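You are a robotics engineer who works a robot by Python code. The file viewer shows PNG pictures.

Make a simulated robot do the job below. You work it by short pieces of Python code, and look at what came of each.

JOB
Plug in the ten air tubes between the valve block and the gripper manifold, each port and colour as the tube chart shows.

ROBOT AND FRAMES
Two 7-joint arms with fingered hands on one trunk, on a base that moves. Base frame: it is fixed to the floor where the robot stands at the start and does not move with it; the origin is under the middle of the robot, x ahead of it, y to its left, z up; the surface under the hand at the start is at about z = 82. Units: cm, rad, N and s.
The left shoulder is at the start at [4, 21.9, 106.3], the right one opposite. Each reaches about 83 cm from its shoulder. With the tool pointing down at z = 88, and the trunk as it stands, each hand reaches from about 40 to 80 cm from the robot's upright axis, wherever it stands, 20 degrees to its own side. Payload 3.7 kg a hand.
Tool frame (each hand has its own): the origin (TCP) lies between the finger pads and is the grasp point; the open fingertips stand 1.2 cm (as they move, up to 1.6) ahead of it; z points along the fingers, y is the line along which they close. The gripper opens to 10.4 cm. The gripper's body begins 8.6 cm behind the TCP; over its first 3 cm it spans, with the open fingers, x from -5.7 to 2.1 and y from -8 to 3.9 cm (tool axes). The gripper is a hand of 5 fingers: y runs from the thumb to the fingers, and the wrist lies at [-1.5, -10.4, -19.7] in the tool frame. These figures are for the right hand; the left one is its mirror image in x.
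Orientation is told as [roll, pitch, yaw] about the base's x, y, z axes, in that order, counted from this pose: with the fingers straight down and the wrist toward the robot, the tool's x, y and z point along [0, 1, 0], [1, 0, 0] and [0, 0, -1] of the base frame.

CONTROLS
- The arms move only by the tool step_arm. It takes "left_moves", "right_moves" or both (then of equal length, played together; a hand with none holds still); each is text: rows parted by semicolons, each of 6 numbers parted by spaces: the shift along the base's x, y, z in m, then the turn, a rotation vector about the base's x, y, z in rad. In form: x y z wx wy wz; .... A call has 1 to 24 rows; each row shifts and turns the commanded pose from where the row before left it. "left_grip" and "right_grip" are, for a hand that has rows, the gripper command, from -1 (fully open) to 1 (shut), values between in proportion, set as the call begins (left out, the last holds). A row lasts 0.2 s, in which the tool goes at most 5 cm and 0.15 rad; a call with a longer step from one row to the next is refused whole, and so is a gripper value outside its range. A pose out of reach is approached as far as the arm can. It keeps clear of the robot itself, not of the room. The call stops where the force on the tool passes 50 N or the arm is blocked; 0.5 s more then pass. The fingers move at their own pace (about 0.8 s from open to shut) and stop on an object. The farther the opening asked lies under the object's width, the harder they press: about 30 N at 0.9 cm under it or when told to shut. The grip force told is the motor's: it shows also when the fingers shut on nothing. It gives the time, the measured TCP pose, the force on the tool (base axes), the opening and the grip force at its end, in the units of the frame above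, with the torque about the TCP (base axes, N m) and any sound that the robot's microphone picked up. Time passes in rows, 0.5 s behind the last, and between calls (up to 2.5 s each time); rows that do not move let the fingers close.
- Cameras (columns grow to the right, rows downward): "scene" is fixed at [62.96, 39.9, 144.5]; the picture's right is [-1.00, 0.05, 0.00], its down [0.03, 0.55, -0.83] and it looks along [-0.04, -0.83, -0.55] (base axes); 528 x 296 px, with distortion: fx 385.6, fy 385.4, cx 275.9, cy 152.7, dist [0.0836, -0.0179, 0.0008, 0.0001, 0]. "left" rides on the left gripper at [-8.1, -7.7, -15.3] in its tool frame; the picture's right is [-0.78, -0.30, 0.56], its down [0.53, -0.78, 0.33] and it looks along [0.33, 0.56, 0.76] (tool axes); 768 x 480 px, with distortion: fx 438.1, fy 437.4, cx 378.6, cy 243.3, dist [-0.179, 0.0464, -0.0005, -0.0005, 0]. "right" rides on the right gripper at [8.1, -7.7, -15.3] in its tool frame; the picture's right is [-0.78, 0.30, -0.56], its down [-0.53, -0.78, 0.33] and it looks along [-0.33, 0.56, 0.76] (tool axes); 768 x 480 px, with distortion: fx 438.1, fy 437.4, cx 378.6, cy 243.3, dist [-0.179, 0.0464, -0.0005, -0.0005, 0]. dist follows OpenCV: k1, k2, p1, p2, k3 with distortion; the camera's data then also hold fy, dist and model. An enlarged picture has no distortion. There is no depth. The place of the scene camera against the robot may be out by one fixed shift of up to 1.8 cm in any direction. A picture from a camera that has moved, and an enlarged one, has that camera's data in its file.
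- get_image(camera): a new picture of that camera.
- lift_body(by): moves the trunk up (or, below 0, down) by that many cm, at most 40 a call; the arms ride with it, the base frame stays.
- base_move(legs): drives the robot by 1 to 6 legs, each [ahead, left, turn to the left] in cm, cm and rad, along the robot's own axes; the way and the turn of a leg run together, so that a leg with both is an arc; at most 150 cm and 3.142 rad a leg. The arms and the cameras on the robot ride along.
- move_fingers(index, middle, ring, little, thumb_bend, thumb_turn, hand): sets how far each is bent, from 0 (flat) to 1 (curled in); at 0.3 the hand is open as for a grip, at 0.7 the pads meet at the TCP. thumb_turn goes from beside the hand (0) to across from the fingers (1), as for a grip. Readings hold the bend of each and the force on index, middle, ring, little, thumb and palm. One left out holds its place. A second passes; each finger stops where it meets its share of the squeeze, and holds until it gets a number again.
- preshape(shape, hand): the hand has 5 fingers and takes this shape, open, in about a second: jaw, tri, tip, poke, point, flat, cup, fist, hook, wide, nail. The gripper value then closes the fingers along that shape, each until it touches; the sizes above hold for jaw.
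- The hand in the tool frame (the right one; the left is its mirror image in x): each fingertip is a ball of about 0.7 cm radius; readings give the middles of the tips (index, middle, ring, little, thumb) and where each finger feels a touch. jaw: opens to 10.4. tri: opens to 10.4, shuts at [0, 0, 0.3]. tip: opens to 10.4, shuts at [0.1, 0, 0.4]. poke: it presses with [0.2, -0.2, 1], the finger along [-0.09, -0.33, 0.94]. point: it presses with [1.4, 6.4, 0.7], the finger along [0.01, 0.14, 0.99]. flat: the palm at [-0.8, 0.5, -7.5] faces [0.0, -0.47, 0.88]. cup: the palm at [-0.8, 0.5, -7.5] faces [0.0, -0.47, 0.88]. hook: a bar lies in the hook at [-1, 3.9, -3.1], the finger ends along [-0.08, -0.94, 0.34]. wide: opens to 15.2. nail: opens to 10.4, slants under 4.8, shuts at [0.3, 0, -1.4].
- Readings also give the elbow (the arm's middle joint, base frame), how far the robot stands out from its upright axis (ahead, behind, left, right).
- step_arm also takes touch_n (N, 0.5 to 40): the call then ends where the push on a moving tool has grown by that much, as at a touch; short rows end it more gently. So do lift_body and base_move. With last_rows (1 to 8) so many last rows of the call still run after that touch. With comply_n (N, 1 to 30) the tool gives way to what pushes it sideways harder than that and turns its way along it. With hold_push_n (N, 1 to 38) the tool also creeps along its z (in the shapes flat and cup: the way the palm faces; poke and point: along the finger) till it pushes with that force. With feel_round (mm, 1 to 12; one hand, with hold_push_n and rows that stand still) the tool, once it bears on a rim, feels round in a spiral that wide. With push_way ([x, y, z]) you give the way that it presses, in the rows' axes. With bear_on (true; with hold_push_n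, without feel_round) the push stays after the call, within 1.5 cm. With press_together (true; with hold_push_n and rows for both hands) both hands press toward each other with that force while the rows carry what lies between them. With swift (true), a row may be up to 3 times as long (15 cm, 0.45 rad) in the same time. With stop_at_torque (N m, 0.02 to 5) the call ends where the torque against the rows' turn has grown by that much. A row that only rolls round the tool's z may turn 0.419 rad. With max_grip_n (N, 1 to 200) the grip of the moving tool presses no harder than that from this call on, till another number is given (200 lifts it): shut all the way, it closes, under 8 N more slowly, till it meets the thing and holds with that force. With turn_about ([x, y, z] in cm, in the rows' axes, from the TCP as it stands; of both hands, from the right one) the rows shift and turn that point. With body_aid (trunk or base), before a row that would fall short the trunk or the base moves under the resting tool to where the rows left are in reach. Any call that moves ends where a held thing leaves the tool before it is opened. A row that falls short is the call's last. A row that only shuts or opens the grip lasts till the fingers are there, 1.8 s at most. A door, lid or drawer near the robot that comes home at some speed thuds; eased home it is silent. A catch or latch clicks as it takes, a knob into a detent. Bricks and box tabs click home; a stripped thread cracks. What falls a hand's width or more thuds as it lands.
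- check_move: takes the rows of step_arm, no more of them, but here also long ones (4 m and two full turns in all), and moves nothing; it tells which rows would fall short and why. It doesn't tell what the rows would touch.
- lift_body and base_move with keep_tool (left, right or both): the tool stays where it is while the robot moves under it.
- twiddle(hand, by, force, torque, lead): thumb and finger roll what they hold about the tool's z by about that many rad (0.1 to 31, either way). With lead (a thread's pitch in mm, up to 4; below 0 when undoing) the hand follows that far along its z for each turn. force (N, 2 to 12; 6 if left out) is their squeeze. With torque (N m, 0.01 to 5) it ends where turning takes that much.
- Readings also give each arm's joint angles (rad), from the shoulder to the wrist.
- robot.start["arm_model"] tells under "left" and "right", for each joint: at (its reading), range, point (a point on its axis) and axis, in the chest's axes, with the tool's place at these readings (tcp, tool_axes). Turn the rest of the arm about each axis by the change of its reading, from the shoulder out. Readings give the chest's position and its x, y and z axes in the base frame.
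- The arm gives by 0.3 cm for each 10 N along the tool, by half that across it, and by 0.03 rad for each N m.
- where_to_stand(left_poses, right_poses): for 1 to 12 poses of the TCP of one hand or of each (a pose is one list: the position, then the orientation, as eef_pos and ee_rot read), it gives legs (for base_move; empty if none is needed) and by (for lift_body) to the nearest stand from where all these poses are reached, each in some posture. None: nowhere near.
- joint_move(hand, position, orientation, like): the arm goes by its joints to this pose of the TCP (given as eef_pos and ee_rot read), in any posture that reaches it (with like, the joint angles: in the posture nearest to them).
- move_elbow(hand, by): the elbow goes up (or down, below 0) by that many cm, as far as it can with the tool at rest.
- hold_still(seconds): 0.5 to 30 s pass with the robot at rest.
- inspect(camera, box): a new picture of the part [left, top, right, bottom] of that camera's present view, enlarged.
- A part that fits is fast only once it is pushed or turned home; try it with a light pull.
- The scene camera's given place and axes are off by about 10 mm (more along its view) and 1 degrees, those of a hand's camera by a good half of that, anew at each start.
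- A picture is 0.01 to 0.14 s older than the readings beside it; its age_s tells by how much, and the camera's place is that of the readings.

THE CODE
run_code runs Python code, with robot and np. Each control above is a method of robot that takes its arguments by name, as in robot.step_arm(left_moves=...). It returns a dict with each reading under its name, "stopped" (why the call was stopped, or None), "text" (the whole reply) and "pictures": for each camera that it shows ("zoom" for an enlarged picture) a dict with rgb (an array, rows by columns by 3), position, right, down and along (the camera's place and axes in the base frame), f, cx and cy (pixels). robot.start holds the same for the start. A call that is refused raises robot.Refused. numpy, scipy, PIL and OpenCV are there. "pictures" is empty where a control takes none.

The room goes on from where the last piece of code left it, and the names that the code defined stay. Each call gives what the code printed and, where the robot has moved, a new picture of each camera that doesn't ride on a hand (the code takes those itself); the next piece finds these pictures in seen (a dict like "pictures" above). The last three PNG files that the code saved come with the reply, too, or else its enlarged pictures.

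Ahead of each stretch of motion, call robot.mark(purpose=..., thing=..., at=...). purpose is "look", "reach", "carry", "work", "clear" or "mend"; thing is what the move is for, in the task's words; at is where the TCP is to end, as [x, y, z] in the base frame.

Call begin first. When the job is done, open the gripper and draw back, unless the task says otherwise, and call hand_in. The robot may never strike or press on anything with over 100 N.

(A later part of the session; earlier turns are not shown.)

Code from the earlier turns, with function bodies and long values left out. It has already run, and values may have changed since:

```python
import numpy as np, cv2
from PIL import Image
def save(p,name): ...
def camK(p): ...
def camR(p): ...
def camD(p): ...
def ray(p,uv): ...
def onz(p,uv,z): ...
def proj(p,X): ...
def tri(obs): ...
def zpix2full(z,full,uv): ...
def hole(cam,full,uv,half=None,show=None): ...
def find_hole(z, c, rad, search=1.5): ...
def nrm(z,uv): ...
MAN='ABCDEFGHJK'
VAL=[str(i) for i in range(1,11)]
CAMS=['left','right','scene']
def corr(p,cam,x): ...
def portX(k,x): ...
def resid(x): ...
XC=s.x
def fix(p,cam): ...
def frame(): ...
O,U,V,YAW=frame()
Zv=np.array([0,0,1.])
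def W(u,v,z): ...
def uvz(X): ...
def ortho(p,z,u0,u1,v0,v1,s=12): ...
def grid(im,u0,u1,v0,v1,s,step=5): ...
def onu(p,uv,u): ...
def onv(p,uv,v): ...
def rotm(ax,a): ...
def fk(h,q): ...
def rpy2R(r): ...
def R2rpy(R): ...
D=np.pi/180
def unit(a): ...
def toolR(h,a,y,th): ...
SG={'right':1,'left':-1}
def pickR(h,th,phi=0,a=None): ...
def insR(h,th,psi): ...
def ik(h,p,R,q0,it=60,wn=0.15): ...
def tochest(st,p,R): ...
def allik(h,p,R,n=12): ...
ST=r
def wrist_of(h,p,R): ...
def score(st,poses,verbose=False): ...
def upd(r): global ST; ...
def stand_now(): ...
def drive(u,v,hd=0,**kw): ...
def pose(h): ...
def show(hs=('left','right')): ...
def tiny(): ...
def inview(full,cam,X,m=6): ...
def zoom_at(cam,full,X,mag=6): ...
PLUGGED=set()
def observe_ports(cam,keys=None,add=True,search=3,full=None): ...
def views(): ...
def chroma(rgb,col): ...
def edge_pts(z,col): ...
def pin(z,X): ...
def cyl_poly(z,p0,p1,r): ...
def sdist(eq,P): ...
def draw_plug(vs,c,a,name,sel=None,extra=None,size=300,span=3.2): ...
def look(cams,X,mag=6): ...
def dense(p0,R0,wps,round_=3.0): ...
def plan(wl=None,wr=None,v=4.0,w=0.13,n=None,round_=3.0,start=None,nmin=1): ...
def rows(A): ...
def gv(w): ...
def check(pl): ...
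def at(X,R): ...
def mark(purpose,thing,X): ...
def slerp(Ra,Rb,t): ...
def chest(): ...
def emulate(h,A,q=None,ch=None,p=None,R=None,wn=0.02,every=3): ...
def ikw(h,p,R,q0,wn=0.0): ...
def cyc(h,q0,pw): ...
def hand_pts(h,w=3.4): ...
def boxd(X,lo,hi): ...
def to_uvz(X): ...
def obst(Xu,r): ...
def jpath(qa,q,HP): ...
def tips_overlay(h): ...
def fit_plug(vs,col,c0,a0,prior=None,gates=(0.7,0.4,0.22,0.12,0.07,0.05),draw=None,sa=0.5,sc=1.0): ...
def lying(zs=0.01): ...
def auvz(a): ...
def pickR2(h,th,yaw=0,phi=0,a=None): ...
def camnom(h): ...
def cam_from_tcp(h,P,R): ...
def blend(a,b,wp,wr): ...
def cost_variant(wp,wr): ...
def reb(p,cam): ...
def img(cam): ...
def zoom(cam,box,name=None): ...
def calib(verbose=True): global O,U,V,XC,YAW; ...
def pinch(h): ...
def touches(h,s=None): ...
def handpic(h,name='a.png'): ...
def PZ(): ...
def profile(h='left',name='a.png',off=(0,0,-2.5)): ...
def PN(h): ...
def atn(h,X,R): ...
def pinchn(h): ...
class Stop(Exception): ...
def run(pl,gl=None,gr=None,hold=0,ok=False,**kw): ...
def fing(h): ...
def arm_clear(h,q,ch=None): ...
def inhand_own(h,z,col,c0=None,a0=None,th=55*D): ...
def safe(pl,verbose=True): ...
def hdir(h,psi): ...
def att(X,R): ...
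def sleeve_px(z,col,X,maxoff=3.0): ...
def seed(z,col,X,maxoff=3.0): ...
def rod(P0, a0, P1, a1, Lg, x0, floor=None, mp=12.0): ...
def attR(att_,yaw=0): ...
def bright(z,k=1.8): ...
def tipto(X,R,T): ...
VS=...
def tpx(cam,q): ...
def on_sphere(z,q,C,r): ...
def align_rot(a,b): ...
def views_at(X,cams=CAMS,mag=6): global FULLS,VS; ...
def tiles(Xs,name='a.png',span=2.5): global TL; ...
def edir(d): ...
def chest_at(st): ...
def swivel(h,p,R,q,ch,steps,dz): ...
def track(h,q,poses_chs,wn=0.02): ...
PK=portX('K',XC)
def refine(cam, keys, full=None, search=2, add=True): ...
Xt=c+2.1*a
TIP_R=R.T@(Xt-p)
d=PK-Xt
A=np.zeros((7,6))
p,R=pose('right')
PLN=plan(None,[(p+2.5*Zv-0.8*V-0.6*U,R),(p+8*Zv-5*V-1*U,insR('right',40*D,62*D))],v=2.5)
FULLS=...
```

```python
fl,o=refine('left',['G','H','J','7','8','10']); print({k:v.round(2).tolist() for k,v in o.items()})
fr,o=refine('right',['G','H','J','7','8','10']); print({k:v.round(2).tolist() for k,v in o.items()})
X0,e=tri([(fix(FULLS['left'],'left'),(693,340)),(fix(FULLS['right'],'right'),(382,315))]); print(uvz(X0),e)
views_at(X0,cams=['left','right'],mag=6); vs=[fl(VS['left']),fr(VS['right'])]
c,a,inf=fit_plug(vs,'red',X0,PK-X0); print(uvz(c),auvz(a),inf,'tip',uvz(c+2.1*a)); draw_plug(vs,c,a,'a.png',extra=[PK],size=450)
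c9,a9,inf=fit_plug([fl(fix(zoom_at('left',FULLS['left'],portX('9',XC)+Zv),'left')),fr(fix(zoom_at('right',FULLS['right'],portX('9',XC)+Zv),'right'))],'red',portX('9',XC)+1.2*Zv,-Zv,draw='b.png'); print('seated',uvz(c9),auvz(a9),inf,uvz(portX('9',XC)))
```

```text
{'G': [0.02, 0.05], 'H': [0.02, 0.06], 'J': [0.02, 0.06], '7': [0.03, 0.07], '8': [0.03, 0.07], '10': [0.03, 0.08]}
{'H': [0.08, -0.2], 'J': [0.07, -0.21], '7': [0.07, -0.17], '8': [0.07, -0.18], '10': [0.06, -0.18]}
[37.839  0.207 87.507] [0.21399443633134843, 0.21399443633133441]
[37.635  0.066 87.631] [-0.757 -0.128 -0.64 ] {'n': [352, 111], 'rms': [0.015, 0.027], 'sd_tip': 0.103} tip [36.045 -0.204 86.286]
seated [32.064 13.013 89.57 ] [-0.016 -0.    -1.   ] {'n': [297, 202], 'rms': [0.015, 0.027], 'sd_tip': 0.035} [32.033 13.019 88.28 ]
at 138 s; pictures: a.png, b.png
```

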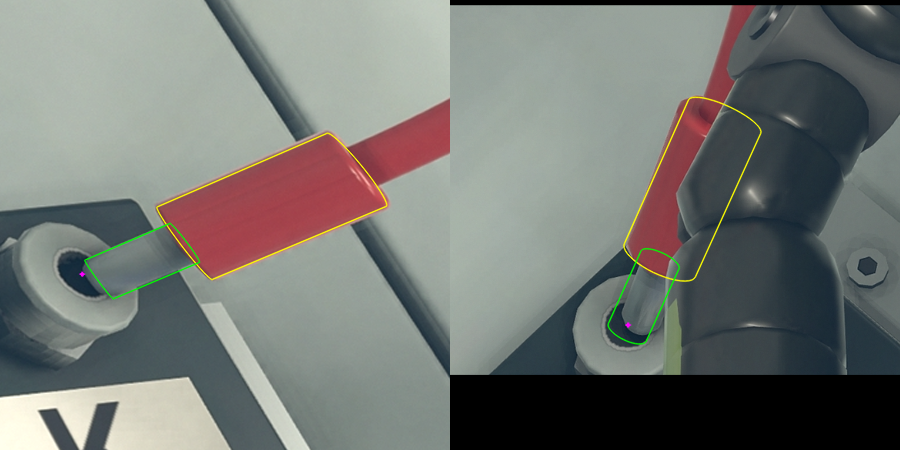

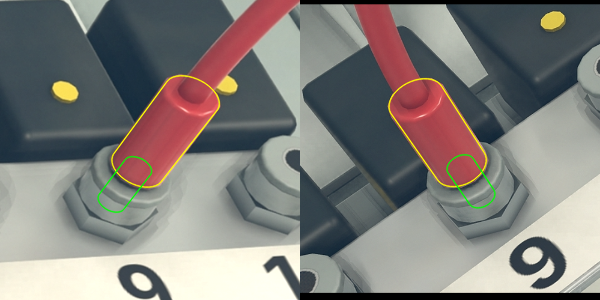

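```python
calib(); PK=portX('K',XC)
FULLS={c:img(c) for c in CAMS}
fl,o=refine('left',['G','H','J','7','8','10'],add=False); print({k:v.round(2).tolist() for k,v in o.items()})
fr,o=refine('right',['G','H','J','7','8','10'],add=False); print({k:v.round(2).tolist() for k,v in o.items()})
views_at(X0,cams=['left','right'],mag=6); vs=[fl(VS['left']),fr(VS['right'])]
c,a,inf=fit_plug(vs[:1],'red',c,a,prior=lambda c,a:np.r_[(c+2.1*a-PK)[:2]/0.15,((c+2.1*a-PK)[2]-0.15)/0.08]); print(uvz(c),auvz(a),inf,'tip',uvz(c+2.1*a)); draw_plug(vs,c,a,'a.png',extra=[PK],size=450)
```

```text
[[-0.008  0.004  0.001  0.354 -0.193 -0.607]
 [-0.     0.007 -0.009 -0.06  -0.686 -0.94 ]
 [-0.003 -0.003 -0.002 -0.756 -0.353  0.104]]
[[ 72.92  -20.461  85.736  -0.293   4.002]
 [ 85.379 -24.215  88.337  -0.293   4.003]]
rms 0.31 max 1.2 sd [0.052 0.037 0.037 0.001 0.003] tips [-0.13 -0.04  0.03 -0.04]
view rot(mrad) [0.4 0.4 0.9 1.5 0.9 1.  1.1 0.8 0.8 1.1] pos [0.044 0.07  0.023 0.088 0.052 0.032 0.022 0.023 0.027 0.057]
{'G': [0.01, 0.06], 'H': [0.01, 0.06], 'J': [0.01, 0.06], '7': [0.01, 0.06], '8': [0.01, 0.06], '10': [0.01, 0.06]}
{'H': [0.03, -0.09], 'J': [0.02, -0.09], '7': [0.04, -0.06], '8': [0.03, -0.06], '10': [0.02, -0.06]}
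[37.724  0.102 87.548] [-0.66  -0.091 -0.746] {'n': [318], 'rms': [0.014], 'sd_tip': 0.128} tip [36.338 -0.089 85.982]
at 147 s; pictures: a.png
```

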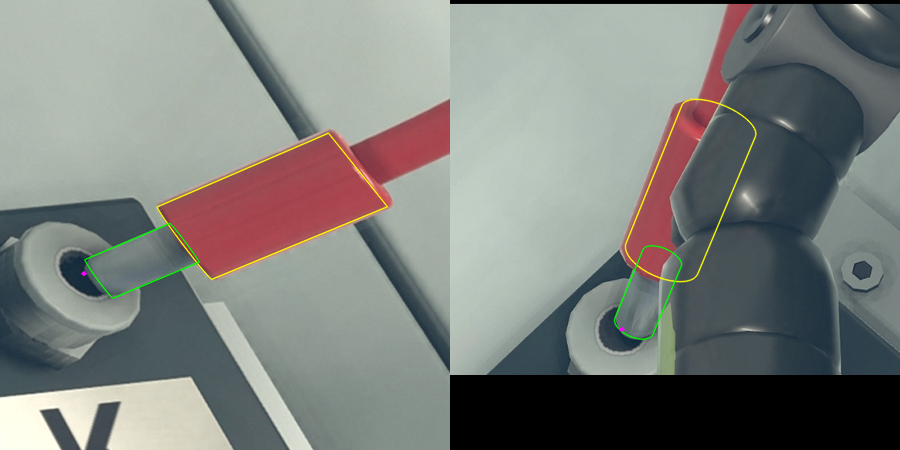

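```python
mark('mend','red air tube, loose plug at K',c)
p,R=pose('right')
PLN=plan(None,[(W(36,-8,104),insR('right',25*D,45*D)),(W(44,-14,112),insR('right',15*D,20*D))],v=3.5)
assert safe(PLN); run(PLN,gr=gv(3),ok=True)
upd(robot.preshape(shape='tip',hand='left'))
PT=np.array([0,0,0.4])
RLg=insR('left',25*D,5*D); cP=c.copy(); aP=a.copy()
PLN=plan([att(W(28,0.5,95),RLg),att(cP-2.2*U+2.4*Zv,RLg)],None,v=3.5)
assert safe(PLN); run(PLN,gl=gv(2.8),hold=2); show(); fing('left')
FULLS={c:img(c) for c in CAMS}
fl,o=refine('left',['G','H','J','7','8','10']); print({k:v.round(2).tolist() for k,v in o.items()})
views_at(cP,cams=['left','right'],mag=4); vs=[fl(VS['left'])]
c,a,inf=fit_plug(vs,'red',cP,aP,prior=lambda c,a:np.r_[((c+2.1*a-PK)[2]-0.2)/0.08]); print(uvz(c),auvz(a),inf,'tip',uvz(c+2.1*a)); draw_plug(vs+list(VS.values())[1:],c,a,'a.png',extra=[PK],size=450); save(FULLS['left'],'b.png')
```

```text
right rows 8 arm clr wafer/table [ 7.2 17.7] hand clr wafer/chart/tent [ 7.3 22.9 21.2] err 0.0 q [ 1.58  0.86 -1.13  1.85  1.24 -1.48  1.12] elbow [ 64. -47. 118.]
left rows 10 arm clr wafer/table [19.1 17. ] hand clr wafer/chart/tent [12.2 16.  20.8] err 0.0 q [ 1.24  0.12 -1.36  1.17  0.59 -1.11  1.63] elbow [ -1. -22. 107.]
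left uvz [35.25  0.15 90.33] F [0.3, -0.1, -0.6] T [-0.01, -0.04, 0.01] open 2.64 grip 0.1 q [ 1.25  0.13 -1.36  1.2   0.6  -1.12  1.65] elbow [ -1. -22. 108.]
right uvz [ 43.98 -14.04 112.13] F [0.2, -1.0, -0.1] T [-0.02, -0.01, -0.01] open 2.99 grip 0.1 q [ 1.56  0.84 -1.08  1.86  1.22 -1.52  1.13] elbow [ 64. -46. 118.]
left tips [[-0.03, 2.05, 0.42], [0.02, -2.06, 0.31]] F [0.0, 0.1, 0.1, 0.0, 0.0, 0.0] touch None pinch [35.39  0.16 90.01] touch z []
{'10': [-0.11, -0.0]}
[37.611  0.08  87.618] [-0.604 -0.079 -0.793] {'n': [185], 'rms': [0.014], 'sd_tip': 0.093} tip [36.344 -0.085 85.952]
at 155 s; pictures: scene, a.png, b.png
```

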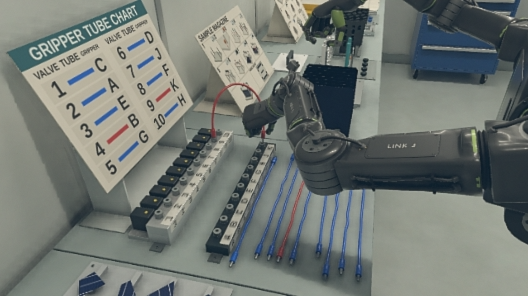

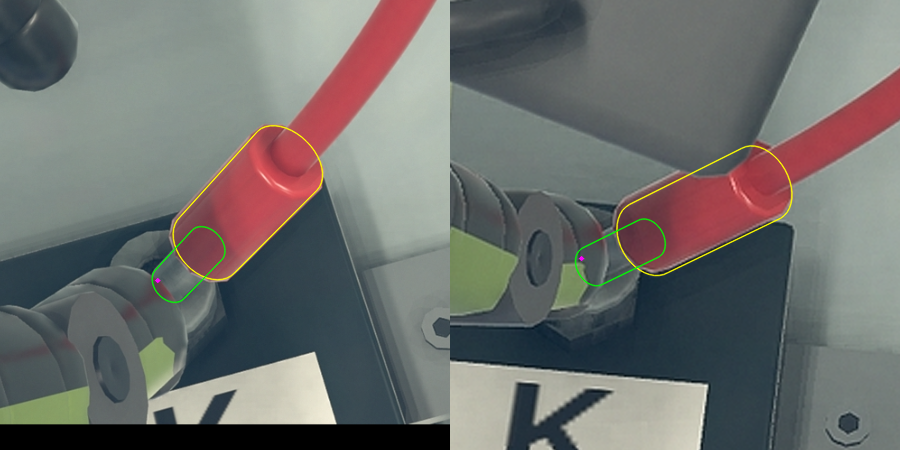

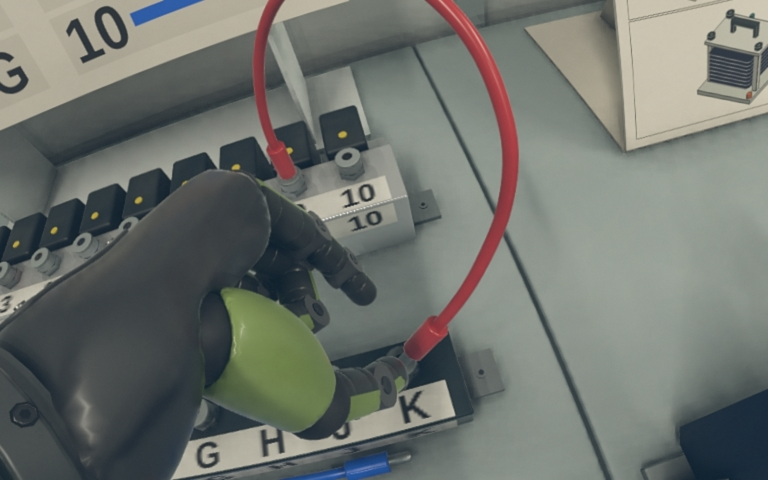

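```python
cP=(cP+c)/2; aP=unit(aP+a); G=cP-0.2*aP
def servo(h,target,R,tol=0.05,tries=2,**kw):
    for i in range(tries):
        p,Rm=pose(h); 
        if np.linalg.norm(target-p)<tol: break
        run(plan(**{('wl' if h=='left' else 'wr'):[(target,R)]},v=1.5,w=0.1,nmin=2),hold=1,**kw)
run(plan([att(G,RLg)],None,v=1.2),hold=2); fing('left')
p,R=pose('left'); print('offset of plug axis in tool',R.T@(G-p)-PT)
views_at(cP,cams=['left'],mag=4); c,a,inf=fit_plug([VS['left']],'red',cP,aP,prior=lambda c,a:np.r_[(c[2]-cP[2])/0.05]); print(uvz(c),auvz(a),inf, R.T@(c-0.2*a-p)-PT)
t=np.array(ST['left_fingertips']); draw_plug([VS['left']],c,a,'a.png',extra=[p+R@t[0],p+R@t[4],p+R@PT],size=450)
```

```text
left tips [[-0.03, 2.05, 0.42], [0.02, -2.06, 0.31]] F [0.0, 0.0, 0.0, 0.0, 0.1, 0.1] touch None pinch [37.87 -0.   87.68] touch z []
offset of plug axis in tool [ 0.04   0.115 -0.13 ]
[37.577  0.16  87.589] [-0.6   -0.072 -0.797] {'n': [146], 'rms': [0.014], 'sd_tip': 0.076} [ 0.118  0.19  -0.178]
at 156 s; pictures: scene, a.png
```

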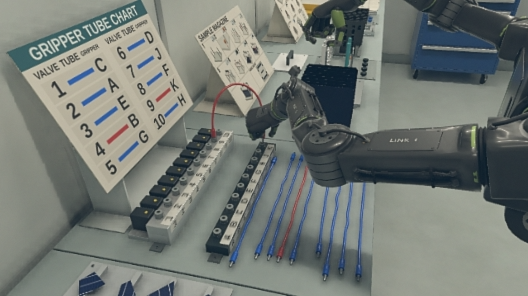

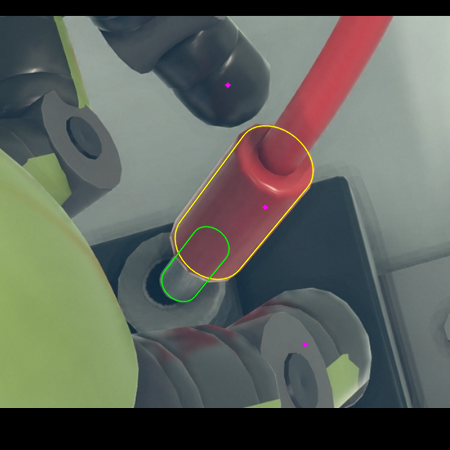

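```python
off=R@np.array([0.118,0.19,-0.178])*0.8
run(plan([(p+off,R)],None,n=1))
run({'left':np.zeros((2,6))},gl=1.0,max_grip_n=14); show(['left']); fing('left')
def inhand(h,col,c0,a0,name='a.png',extra=(),others=(),mag=4,ysd=0.1):
    p,R=pose(h); t=np.array(ST[h+'_fingertips']); mid=(t[0]+t[4])/2; tc=ST.get(h+'_touch')
    views_at(c0,cams=[h]+list(others),mag=mag); vs=list(VS.values())
    def pr(c,a):
        ct=R.T@(c-p)-mid; at_=R.T@a; off=ct-at_*(ct@at_); return np.array([off[1]/ysd,np.hypot(off[0],off[2])/0.4])
    c,a,inf=fit_plug(vs,col,c0,a0,prior=pr,gates=(0.45,0.3,0.2,0.12,0.07,0.05),sa=0.4,sc=0.6)
    ct=R.T@(c-p);at_=R.T@a; d=ct-mid; ax=d@at_; cr=np.cross(at_,[0,1,0]); cr=cr*np.sign(cr[2]+1e-9)
    print(h,'c',uvz(c).round(2),'a',auvz(a).round(2),'tip',uvz(c+2.1*a).round(2),'| tool c',ct.round(2),'axial',round(ax,2),'cross',round(d@cr,2),'theta',round(np.degrees(np.arctan2(-SG[h]*at_[0],at_[2])),1),'skew',round(np.degrees(np.arcsin(at_[1])),1),inf)
    if name: draw_plug(vs,c,a,name,extra=list(extra),size=400)
    return c,a
c,a=inhand('left','red',c,a,extra=[PK],others=['right'])
```

```text
left uvz [37.58  0.13 88.22] F [-0.2, 0.2, 0.0] T [0.01, 0.01, -0.01] open 0.75 grip 13.5 q [ 1.24  0.05 -1.41  1.06  0.6  -1.05  1.66] elbow [  2. -23. 107.]
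left tips [[-0.11, 0.79, 0.31], [-0.08, -1.08, 0.22]] F [12.8, 0.1, 0.1, 0.1, 12.9, 0.1] touch [[-0.1, 0.37, 0.4], None, None, None, [0.01, -0.62, 0.23]] pinch [37.73  0.14 87.9 ] touch z [np.float64(87.9), np.float64(88.01)]
left c [37.65 -0.01 87.88] a [-0.57 -0.02 -0.82] tip [36.46 -0.05 86.15] | tool c [ 0.09 -0.15  0.34] axial 0.2 cross -0.03 theta 59.3 skew 2.2 {'n': [66, 3], 'rms': [0.015, 0.037], 'sd_tip': 0.701}
at 159 s; pictures: scene, a.png
```

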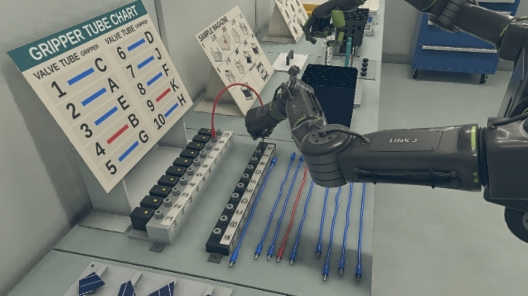

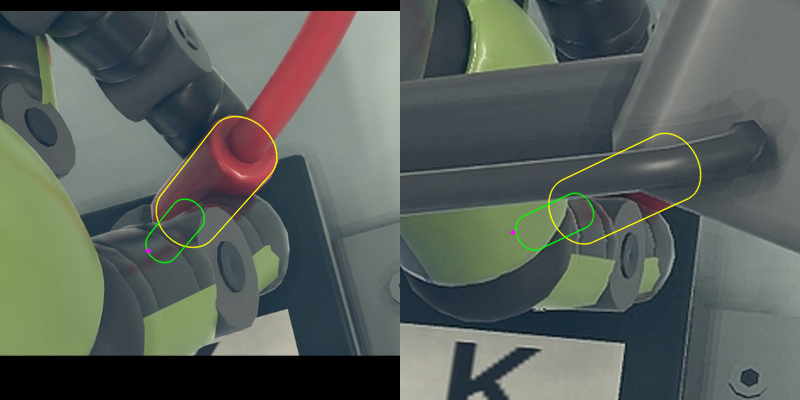

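```python
mark('work','press the red air tube into manifold port K',PK+1.5*Zv)
p,R=pose('left'); g=p+R@np.array([-0.05,-0.13,0.3]); L_=2.3
ang=np.arccos(-a[2]); hz=unit([-a[0],-a[1],0])
wp=[(p+(PK+L_*(np.sin(t)*hz+np.cos(t)*Zv)-dz*Zv)-g,R) for t,dz in zip(np.linspace(ang,0,5),[0.0,0.05,0.1,0.15,0.2])]
run(plan(wp,None,v=0.4,round_=0.2),hold=2,ok=True); show(['left']); fing('left')
c,a=inhand('left','red',PK+1.95*Zv,-Zv,extra=[PK],others=['scene'],mag=5)
```

```text
left uvz [36.13  0.15 88.36] F [-0.8, -4.3, 6.0] T [-0.04, 0.0, -0.03] open 0.76 grip 13.8 q [ 1.23  0.11 -1.4   1.14  0.59 -1.06  1.66] elbow [ -0. -22. 107.]
left tips [[-0.22, 0.83, 0.4], [-0.05, -1.23, 0.24]] F [13.9, 0.1, 0.0, 0.1, 13.4, 0.1] touch [[-0.06, 0.42, 0.45], None, None, None, [-0.19, -0.71, 0.2]] pinch [36.28  0.17 88.04] touch z [np.float64(87.98), np.float64(88.26)]
left c [36.4   0.01 88.12] a [-0.27 -0.04 -0.96] tip [35.83 -0.07 86.1 ] | tool c [-0.12 -0.16  0.33] axial 0.01 cross -0.01 theta 41.1 skew -0.8 {'n': [77, 0], 'rms': [0.019, 0], 'sd_tip': 0.652}
at 161 s; pictures: scene, a.png
```

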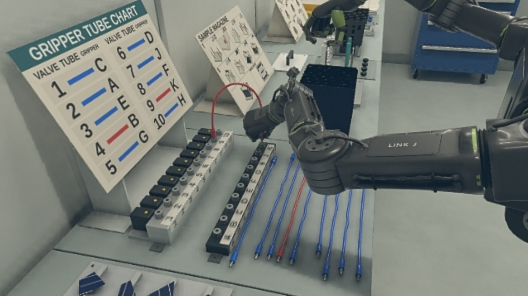

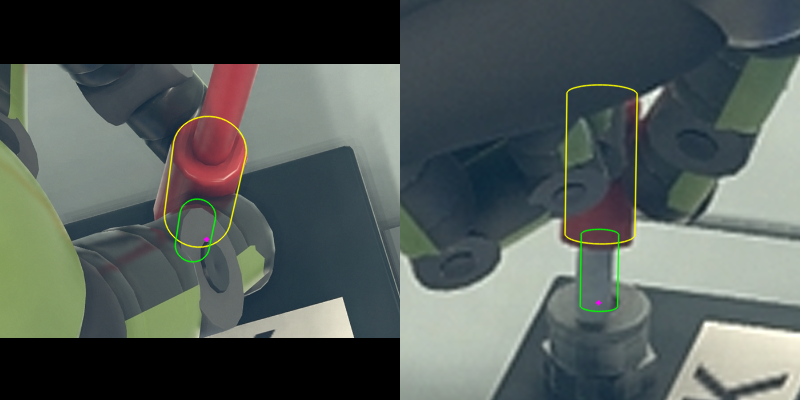

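```python
def Fuvz(h): f=np.array(ST[h+'_contact_force']); return np.array([f@U,f@V,f[2]])
p,R=pose('left'); Xb=W(35.97,0,85.85); Q=align_rot(unit(-0.24*U-0.02*V-Zv),-Zv)
run(plan([(Xb+Q@(p-Xb)+0.27*U,Q@R)],None,n=5),hold=3,ok=True); print(Fuvz('left'),ST['left_torque']); fing('left')
c,a=inhand('left','red',PK+2.1*Zv,-Zv,extra=[PK],others=['scene'],mag=5)
```

```text
[ 0.22  -0.038  0.1  ] [0.01, -0.05, -0.03]
left tips [[-0.06, 0.83, 0.46], [0.06, -1.19, 0.21]] F [12.9, 0.0, 0.0, 0.0, 13.0, 0.1] touch [[-0.09, 0.46, 0.39], None, None, None, [-0.03, -0.76, 0.15]] pinch [35.62  0.09 87.81] touch z [np.float64(87.83), np.float64(87.98)]
left c [35.55 -0.15 87.85] a [-0.35 -0.08 -0.93] tip [34.82 -0.32 85.89] | tool c [ 0.05 -0.23  0.26] axial 0.01 cross -0.09 theta 59.3 skew -2.7 {'n': [104, 0], 'rms': [0.021, 0], 'sd_tip': 0.234}
at 163 s; pictures: scene, a.png
```

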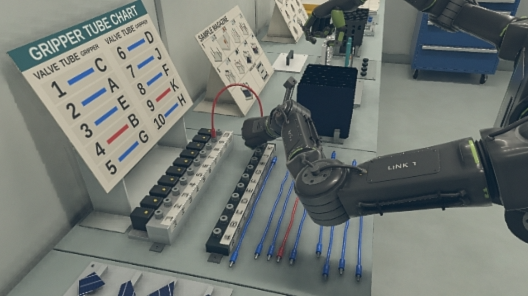

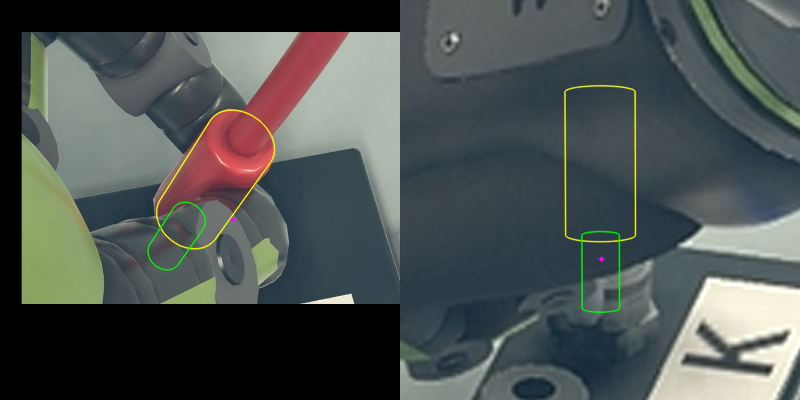

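```python
p,R=pose('left'); AX=R.T@a; TIP=R.T@(c+2.1*a-p)
Rn=rotm(Zv,20*D)@align_rot(a,-Zv)@R
PLN=plan([(p+1.0*Zv,R),tipto(PK+1.1*Zv,Rn,TIP)],None,v=1.2,w=0.09,round_=0.5)
assert safe(PLN); run(PLN,hold=3); print(Fuvz('left')); fing('left'); p,R=pose('left')
c,a=inhand('left','red',p+R@(TIP-2.1*AX),R@AX,extra=[PK],others=['right'],mag=4); save(FULLS['right'],'b.png')
```

```text
left rows 8 arm clr wafer/table [19.7  5.3] hand clr wafer/chart/tent [12.1 16.  20.7] err 0.0 q [ 0.8   0.13 -1.09  1.36 -0.25 -0.96  2.32] elbow [ -3. -28.  96.]
[0.603 0.077 0.2  ]
left tips [[-0.06, 0.83, 0.46], [-0.15, -1.27, 0.07]] F [12.8, 0.1, 0.1, 0.0, 12.9, 0.0] touch [[-0.05, 0.38, 0.36], None, None, None, [-0.06, -0.7, 0.22]] pinch [36.18  0.27 88.84] touch z [np.float64(88.9), np.float64(88.93)]
left c [36.17  0.02 88.88] a [-0.02  0.   -1.  ] tip [36.13  0.03 86.78] | tool c [ 0.02 -0.22  0.23] axial 0.09 cross -0.09 theta 60.4 skew -2.1 {'n': [126, 93], 'rms': [0.017, 0.019], 'sd_tip': 0.104}
at 165 s; pictures: scene, a.png, b.png
```

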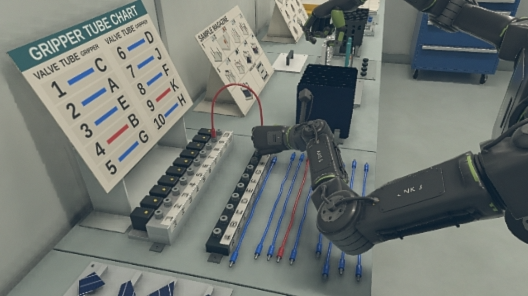

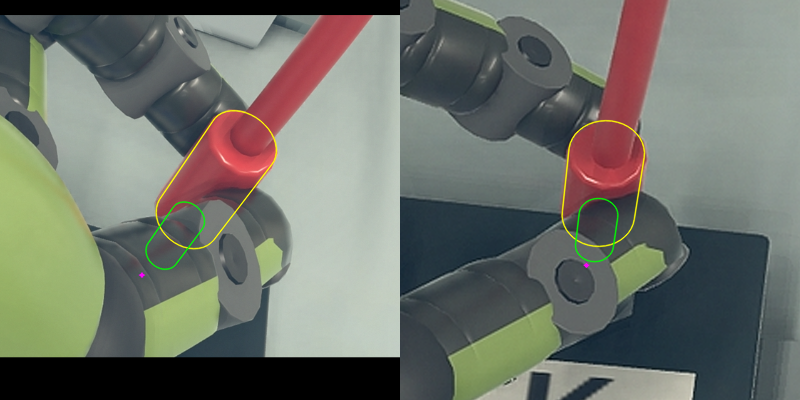

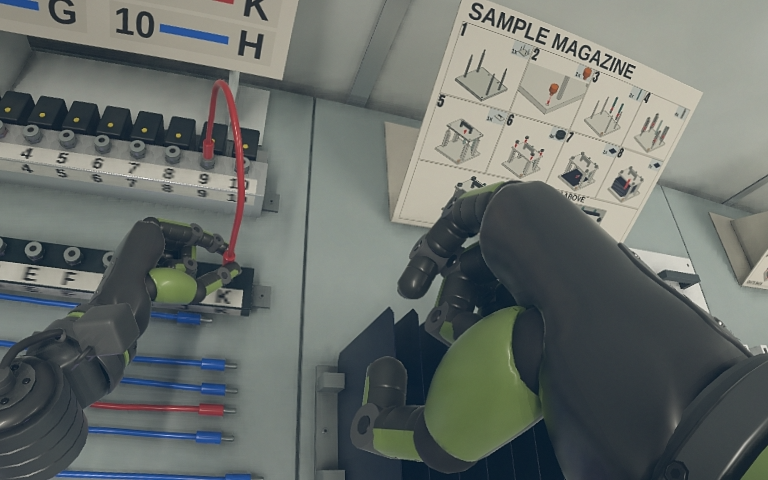

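```python
p,R=pose('left'); TIP=R.T@(c+2.1*a-p)
A=np.zeros((9,6)); A[0,:3]=(-0.07*U-0.03*V)/100; A[:,2]=-0.002
run({'left':A},touch_n=6); p,R=pose('left'); print(Fuvz('left'),'tip',uvz(p+R@TIP)-uvz(PK)); fing('left')
c,a=inhand('left','red',p+R@(TIP-2.1*AX),-Zv,extra=[PK],others=['right'],mag=4)
```

```text
["stopped in row 9 (left hand): the force on the tool changed by as much as was asked; the commanded pose now lies on the row's line, as far along as the tool got"]
[-0.363 -0.527  2.4  ] tip [ 0.002  0.025 -0.344]
left tips [[-0.06, 0.83, 0.46], [-0.2, -1.18, 0.27]] F [12.9, 0.1, 0.0, 0.0, 13.6, 0.1] touch [[-0.19, 0.42, 0.34], None, None, None, [-0.15, -0.66, 0.18]] pinch [36.07  0.25 87.45] touch z [np.float64(87.64), np.float64(87.64)]
left c [36.09  0.03 87.55] a [-0.04 -0.1  -0.99] tip [36.01 -0.17 85.46] | tool c [-0.06 -0.2   0.23] axial 0.01 cross -0.15 theta 64.2 skew -7.0 {'n': [131, 92], 'rms': [0.018, 0.023], 'sd_tip': 0.134}
at 168 s; pictures: scene, a.png
```

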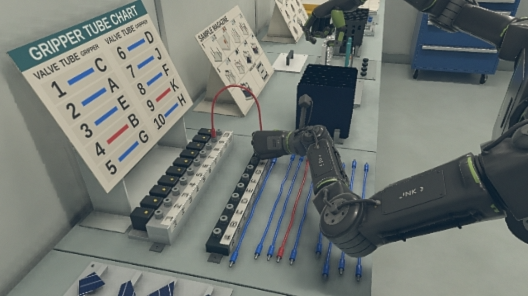

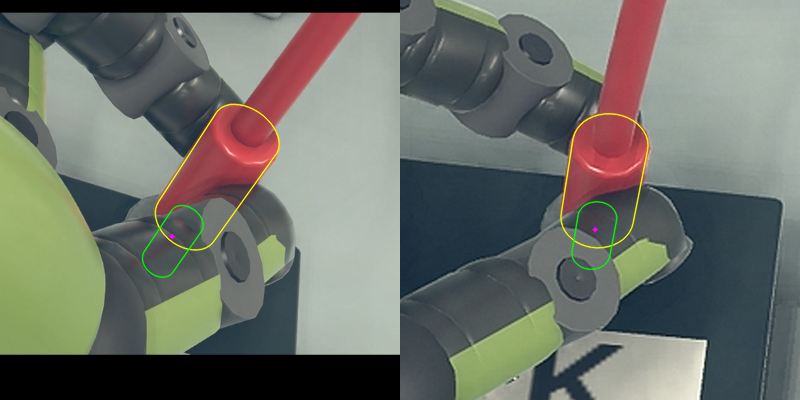

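```python
A=np.zeros((7,6)); A[:,2]=-0.0018
r=run({'left':A},touch_n=20,ok=True); p,R=pose('left'); print(Fuvz('left'),'tip',uvz(p+R@TIP)-uvz(PK)); fing('left')
c,a=inhand('left','red',PK+1.3*Zv,-Zv,extra=[PK],others=['right'],mag=4)
```

```text
[-1.874 -2.445 12.1  ] tip [-0.059 -0.076 -0.733]
left tips [[-0.76, 0.79, 0.37], [-0.37, -1.18, 0.21]] F [13.2, 0.1, 0.0, 0.0, 14.8, 0.1] touch [[-0.72, 0.38, 0.35], None, None, None, [-0.35, -0.77, 0.28]] pinch [36.    0.16 87.06] touch z [np.float64(87.7), np.float64(87.37)]
left c [36.16  0.02 87.61] a [-0.07 -0.02 -1.  ] tip [36.01 -0.03 85.52] | tool c [-0.52 -0.17  0.15] axial -0.02 cross -0.15 theta 64.2 skew -2.1 {'n': [142, 102], 'rms': [0.017, 0.024], 'sd_tip': 0.08}
at 169 s; pictures: scene, a.png
```

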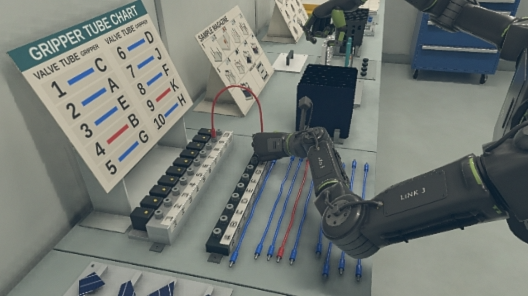

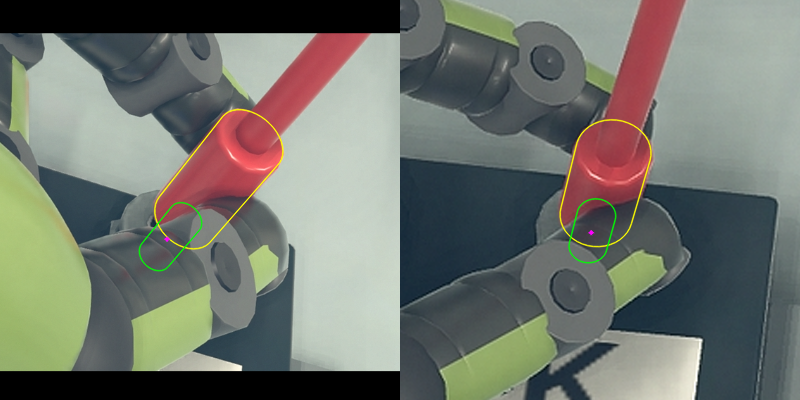

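```python
A=np.zeros((5,6)); A[:,2]=-0.0018; A[:3,:3]+=(0.08*U-0.03*V)/100
r=run({'left':A},touch_n=11,ok=True); p,R=pose('left'); print(Fuvz('left'),'tip',uvz(p+R@TIP)-uvz(PK)); fing('left')
c,a=inhand('left','red',PK+1.5*Zv,-Zv,extra=[PK],others=['right'],mag=4)
```

```text
["stopped in row 5 (left hand): the force on the tool changed by as much as was asked; the commanded pose now lies on the row's line, as far along as the tool got"]
[-2.651 -1.948  5.4  ] tip [ 0.123 -0.085 -0.734]
left tips [[-0.61, 0.81, 0.46], [-0.33, -1.22, 0.17]] F [13.7, 0.0, 0.0, 0.1, 14.9, 0.1] touch [[-0.59, 0.39, 0.37], None, None, None, [-0.31, -0.68, 0.24]] pinch [36.19  0.15 87.06] touch z [np.float64(87.58), np.float64(87.35)]
left c [36.17 -0.11 87.68] a [-0.07 -0.03 -1.  ] tip [36.02 -0.17 85.59] | tool c [-0.47 -0.2  -0.08] axial -0.18 cross -0.35 theta 64.0 skew -2.4 {'n': [142, 102], 'rms': [0.014, 0.021], 'sd_tip': 0.082}
at 171 s; pictures: scene, a.png
```

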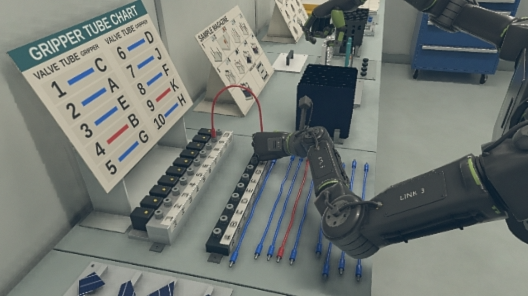

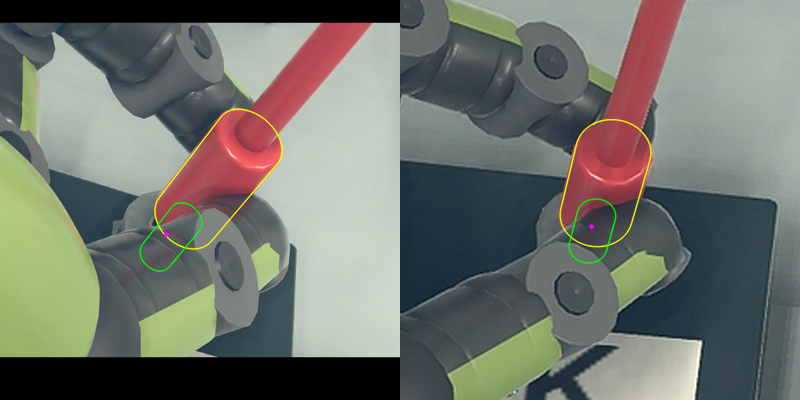

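```python
A=np.zeros((2,6)); A[:,:3]=(-0.3*U-0.14*V)/200
run({'left':A},hold=1,ok=True); print(Fuvz('left'))
r=run({'left':np.zeros((6,6))},hold_push_n=17,push_way=[0,0,-1],ok=True); p,R=pose('left'); print(Fuvz('left'),'tip',uvz(p+R@TIP)-uvz(PK)); fing('left')
c,a=inhand('left','red',PK+1.5*Zv,-Zv,extra=[PK],others=['right'],mag=4)
```

```text
[-0.249  0.134  5.6  ]
[-3.669  0.043 16.4  ] tip [-0.085 -0.185 -0.966]
left tips [[-0.66, 0.81, 0.41], [-0.39, -1.19, 0.13]] F [14.1, 0.0, 6.3, 0.0, 13.8, 0.0] touch [[-0.62, 0.41, 0.44], None, [3.21, 1.2, -3.37], None, [-0.54, -0.66, 0.27]] pinch [35.99  0.03 86.83] touch z [np.float64(87.35), np.float64(86.01), np.float64(87.3)]
left c [36.14 -0.07 87.41] a [-0.05 -0.02 -1.  ] tip [36.05 -0.11 85.31] | tool c [-0.55 -0.13  0.14] axial -0.09 cross -0.1 theta 62.5 skew -3.0 {'n': [142, 67], 'rms': [0.016, 0.021], 'sd_tip': 0.084}
at 173 s; pictures: scene, a.png
```

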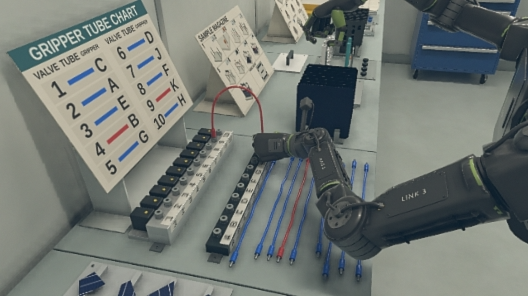

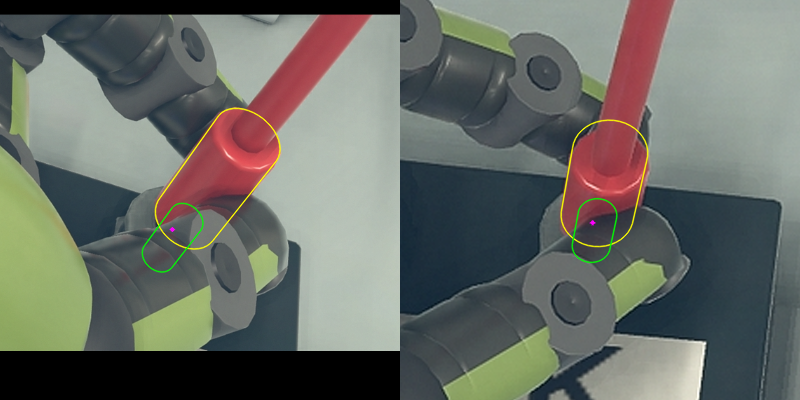

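```python
A=np.zeros((3,6)); A[:,:3]=(0.75*Zv-0.12*U)/300
run({'left':A},hold=2,ok=True); print(Fuvz('left')); fing('left')
run({'left':np.zeros((2,6))},gl=1.0,max_grip_n=3,ok=True); print(Fuvz('left')); fing('left')
Rn=insR('left',28*D,20*D); G=PK+1.75*Zv+0.05*U
PLN=plan([(G-Rn@np.array([0,-0.15,0.33]),Rn)],None,w=0.09)
run(PLN,hold=2,ok=True); print(Fuvz('left')); fing('left')
c,a=inhand('left','red',PK+1.6*Zv,-Zv,extra=[PK],others=['scene'],mag=4)
```

```text
[ 0.749 -1.445  6.3  ]
left tips [[-0.58, 0.83, 0.36], [-0.39, -1.19, 0.13]] F [13.3, 0.0, 0.2, 0.0, 14.1, 0.0] touch [[-0.63, 0.39, 0.39], None, None, None, [-0.42, -0.69, 0.33]] pinch [35.94  0.07 86.78] touch z [np.float64(87.33), np.float64(87.12)]
[0.448 1.284 5.8  ]
left tips [[-0.13, 0.83, 0.35], [-0.34, -1.26, 0.33]] F [4.9, 0.1, 0.2, 0.0, 4.5, 0.1] touch [[-0.13, 0.48, 0.35], None, None, None, [-0.4, -0.77, 0.33]] pinch [35.87 -0.02 86.85] touch z [np.float64(86.99), np.float64(87.17)]
[-0.307  0.325 -2.7  ]
left tips [[-0.1, 0.86, 0.56], [0.05, -1.39, 0.22]] F [2.6, 0.0, 0.1, 0.1, 2.1, 0.0] touch [[-0.09, 0.38, 0.54], None, None, None, [0.2, -0.75, 0.31]] pinch [35.96  0.12 87.01] touch z [np.float64(86.88), np.float64(86.95)]
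left c [36.12 -0.1  87.52] a [-0.03  0.01 -1.  ] tip [36.05 -0.07 85.42] | tool c [-0.3  -0.26 -0.06] axial -0.53 cross 0.02 theta 29.0 skew 1.4 {'n': [89, 0], 'rms': [0.011, 0], 'sd_tip': 0.277}
at 178 s; pictures: scene, a.png
```

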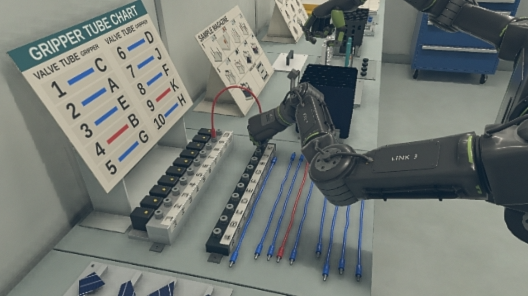

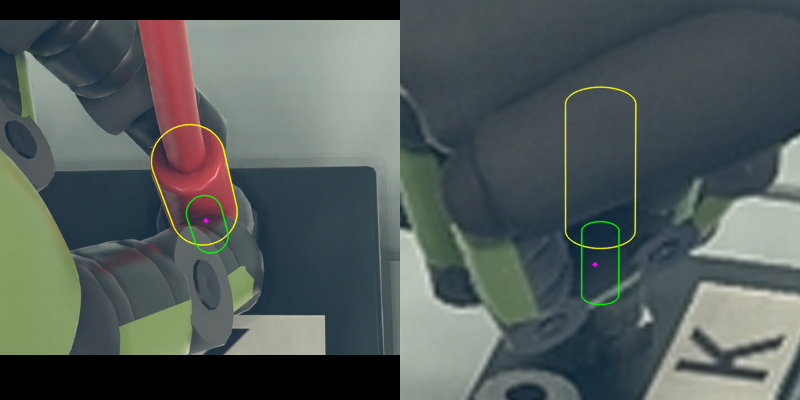

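```python
run({'left':np.zeros((1,6))},gl=gv(2.0),ok=True)
p,R=pose('left'); run(plan([(PK+1.95*Zv+0.05*U-R@np.array([0,-0.15,0.35]),R)],None,n=2),hold=1,ok=True); fing('left')
run({'left':np.zeros((1,6))},gl=1.0,max_grip_n=16,ok=True); print(Fuvz('left')); fing('left')
c,a=inhand('left','red',PK+1.75*Zv,-Zv,extra=[PK],mag=4)
```

```text
left tips [[0.02, 1.67, 0.37], [0.01, -1.78, 0.31]] F [0.0, 0.0, 0.0, 0.0, 0.0, 0.1] touch None pinch [35.95  0.35 87.74] touch z []
[-0.334 -0.623  0.3  ]
left tips [[-0.25, 0.67, 0.42], [0.04, -1.48, 0.29]] F [12.4, 0.1, 0.0, 0.0, 12.8, 0.1] touch [[-0.19, 0.06, 0.44], None, None, None, [-0.06, -0.96, 0.27]] pinch [35.98  0.24 87.71] touch z [np.float64(87.72), np.float64(87.81)]
left c [36.17 -0.1  87.56] a [-0.03  0.03 -1.  ] tip [36.12 -0.05 85.47] | tool c [ 0.01 -0.39  0.51] axial 0.19 cross -0.03 theta 28.4 skew 1.9 {'n': [73], 'rms': [0.008], 'sd_tip': 0.592}
at 181 s; pictures: scene, a.png
```

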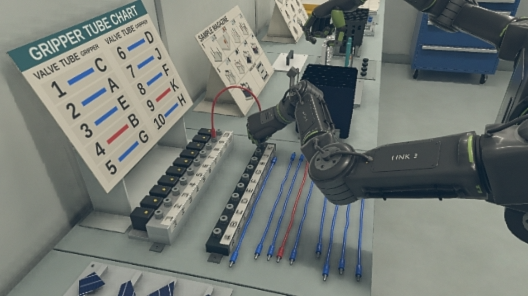

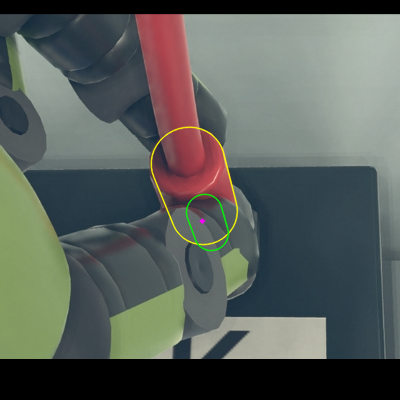

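```python
r=run({'left':np.zeros((7,6))},hold_push_n=20,push_way=[0,0,-1],ok=True); print(Fuvz('left')); fing('left')
c,a=inhand('left','red',PK+1.4*Zv,-Zv,extra=[PK],others=['scene'],mag=4)
```

```text
['heard: snap']
[-2.518 -0.655 18.3  ]
left tips [[-0.26, 0.58, 0.31], [-0.09, -1.39, 0.21]] F [18.2, 0.1, 0.0, 0.0, 19.1, 0.0] touch [[-0.07, 0.19, 0.35], None, None, None, [-0.12, -0.94, 0.3]] pinch [35.92  0.36 87.  ] touch z [np.float64(87.04), np.float64(87.1)]
left c [36.1   0.   87.16] a [-0.04  0.04 -1.  ] tip [36.    0.09 85.07] | tool c [-0.12 -0.4   0.23] axial -0.0 cross -0.06 theta 29.9 skew 2.6 {'n': [70, 0], 'rms': [0.007, 0], 'sd_tip': 0.595}
at 183 s; pictures: scene, a.png
```

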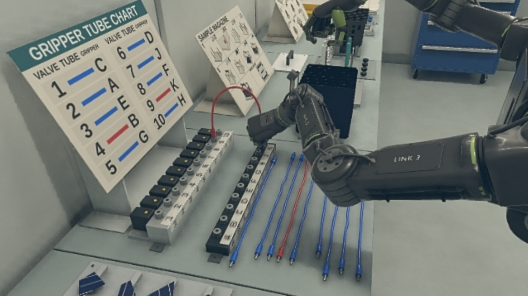

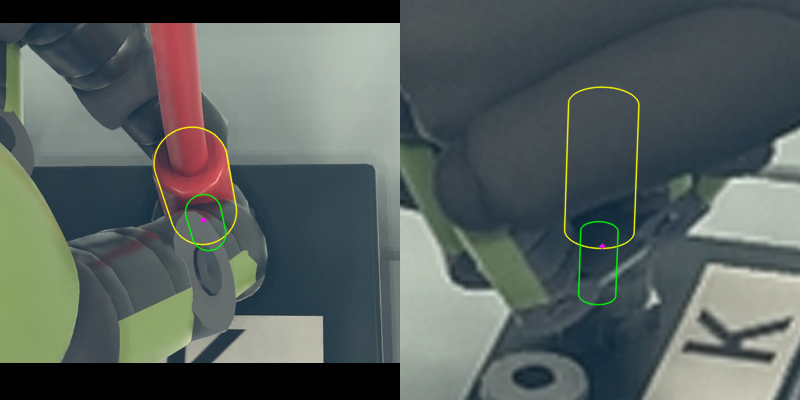

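```python
mark('work','light pull on the red air tube in manifold port K',PK+2*Zv)
z0=pinch('left')[2]
r=run({'left':np.zeros((5,6))},hold_push_n=7,push_way=[0,0,1],ok=True); print(Fuvz('left'),pinch('left')[2]-z0); fing('left')
tiny()
```

```text
[ 0.193 -0.986 -3.9  ] 0.6678678025619575
left tips [[-0.11, 0.58, 0.38], [0.12, -1.34, 0.19]] F [13.2, 0.1, 0.0, 0.1, 14.5, 0.0] touch [[-0.03, 0.2, 0.27], None, None, None, [0.09, -0.89, 0.27]] pinch [35.98  0.32 87.67] touch z [np.float64(87.75), np.float64(87.7)]
at 185 s; pictures: scene, t.png
```

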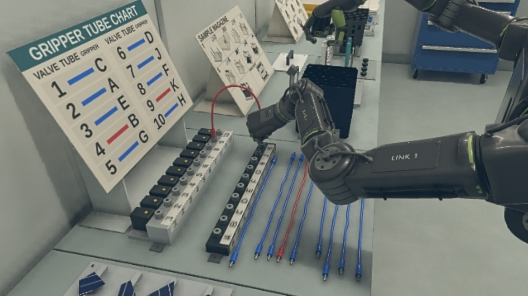

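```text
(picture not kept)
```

```python
def seat(k,col,cams,name='a.png',z0=1.4,mag=5):
    P=portX(k,XC); views_at(P+1.5*Zv,cams=cams,mag=mag); vs=[]
    for cam,z in VS.items():
        ks=[x for x in list(MAN)+VAL if x not in PLUGGED and x!=k and np.linalg.norm(portX(x,XC)-P)<17]
        f,o=refine(cam,ks[-6:],full=FULLS[cam],add=False) if cam!='scene' else ((lambda z:z),{})
        vs.append(f(z))
    c,a,inf=fit_plug(vs,col,P+z0*Zv,-Zv,prior=lambda c,a:np.r_[(c-P)[:2]/0.04,a[:2]/0.02],gates=(0.4,0.25,0.15,0.1,0.06,0.05)); print(k,'centre above hole',round(c[2]-P[2],2),(uvz(c)-uvz(P))[:2].round(2),inf)
    if name: draw_plug(vs,c,a,name,extra=[P],size=400)
    return c[2]-P[2]
seat('K','red',['left','right'])
```

```text
K centre above hole 2.13 [0.08 0.03] {'n': [62, 0], 'rms': [0.01, 0], 'sd_tip': 0.135}
at 186 s; pictures: a.png
```

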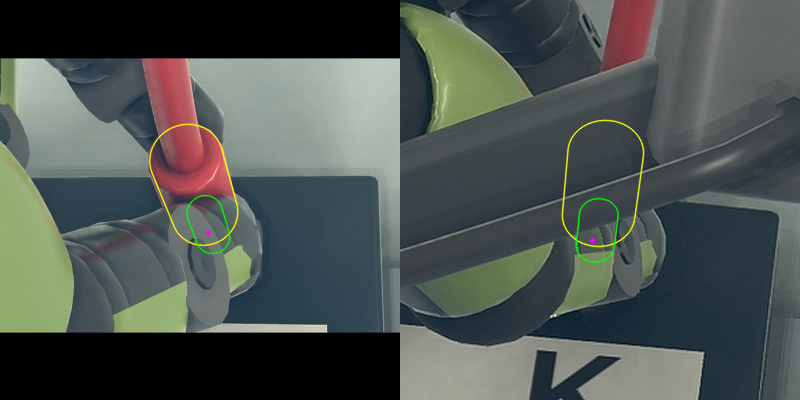

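```python
mark('work','lift the plug clear and press it into K again',PK+3*Zv)
A=np.zeros((4,6)); A[:,2]=0.0022
run({'left':A},hold=2,ok=True); print(Fuvz('left')); fing('left')
p,R=pose('left'); c,a=inhand('left','red',p+R@np.array([0,-0.35,0.4]),-Zv,extra=[PK],others=['scene'],mag=5)
```

```text
[-0.115  0.383 -0.7  ]
left tips [[-0.11, 0.58, 0.38], [0.03, -1.42, 0.26]] F [14.6, 0.0, 0.0, 0.0, 14.8, 0.0] touch [[-0.05, 0.24, 0.26], None, None, None, [0.03, -0.99, 0.35]] pinch [35.95  0.45 88.92] touch z [np.float64(89.02), np.float64(88.91)]
left c [36.11  0.08 88.88] a [-0.05  0.03 -1.  ] tip [36.    0.15 86.78] | tool c [-0.  -0.4  0.4] axial 0.09 cross 0.01 theta 29.7 skew 2.9 {'n': [60, 0], 'rms': [0.012, 0], 'sd_tip': 0.632}
at 187 s; pictures: scene, a.png
```

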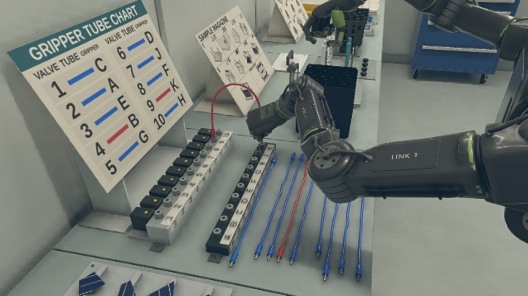

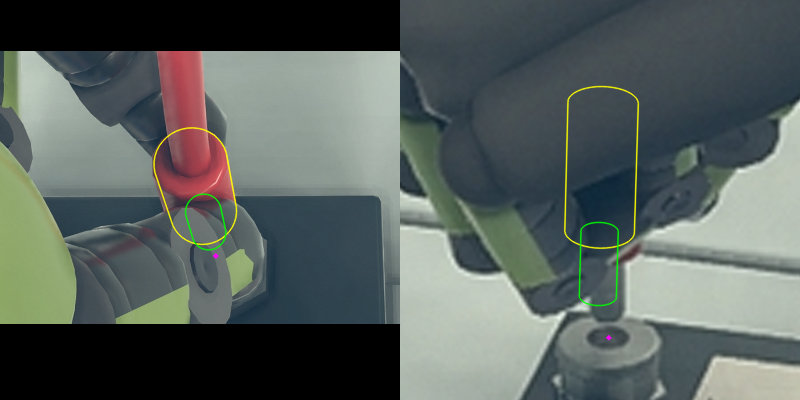

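```python
zS=VS['scene']; im=cv2.resize(bright(zS),None,fx=3,fy=3,interpolation=cv2.INTER_CUBIC); q=pin(zS,PK)[0]*3+1; x0,y0=int(q[0])-150,int(q[1])-200
Image.fromarray(cv2.resize(im[y0:y0+300,x0:x0+300],None,fx=2,fy=2,interpolation=cv2.INTER_CUBIC)).save('a.png'); print(q-[x0,y0],3*2*zS['f']/((PK-zS['position'])@zS['along']))
```

```text
[150.97  200.744] 103.67305144229034
at 187 s; pictures: a.png
```

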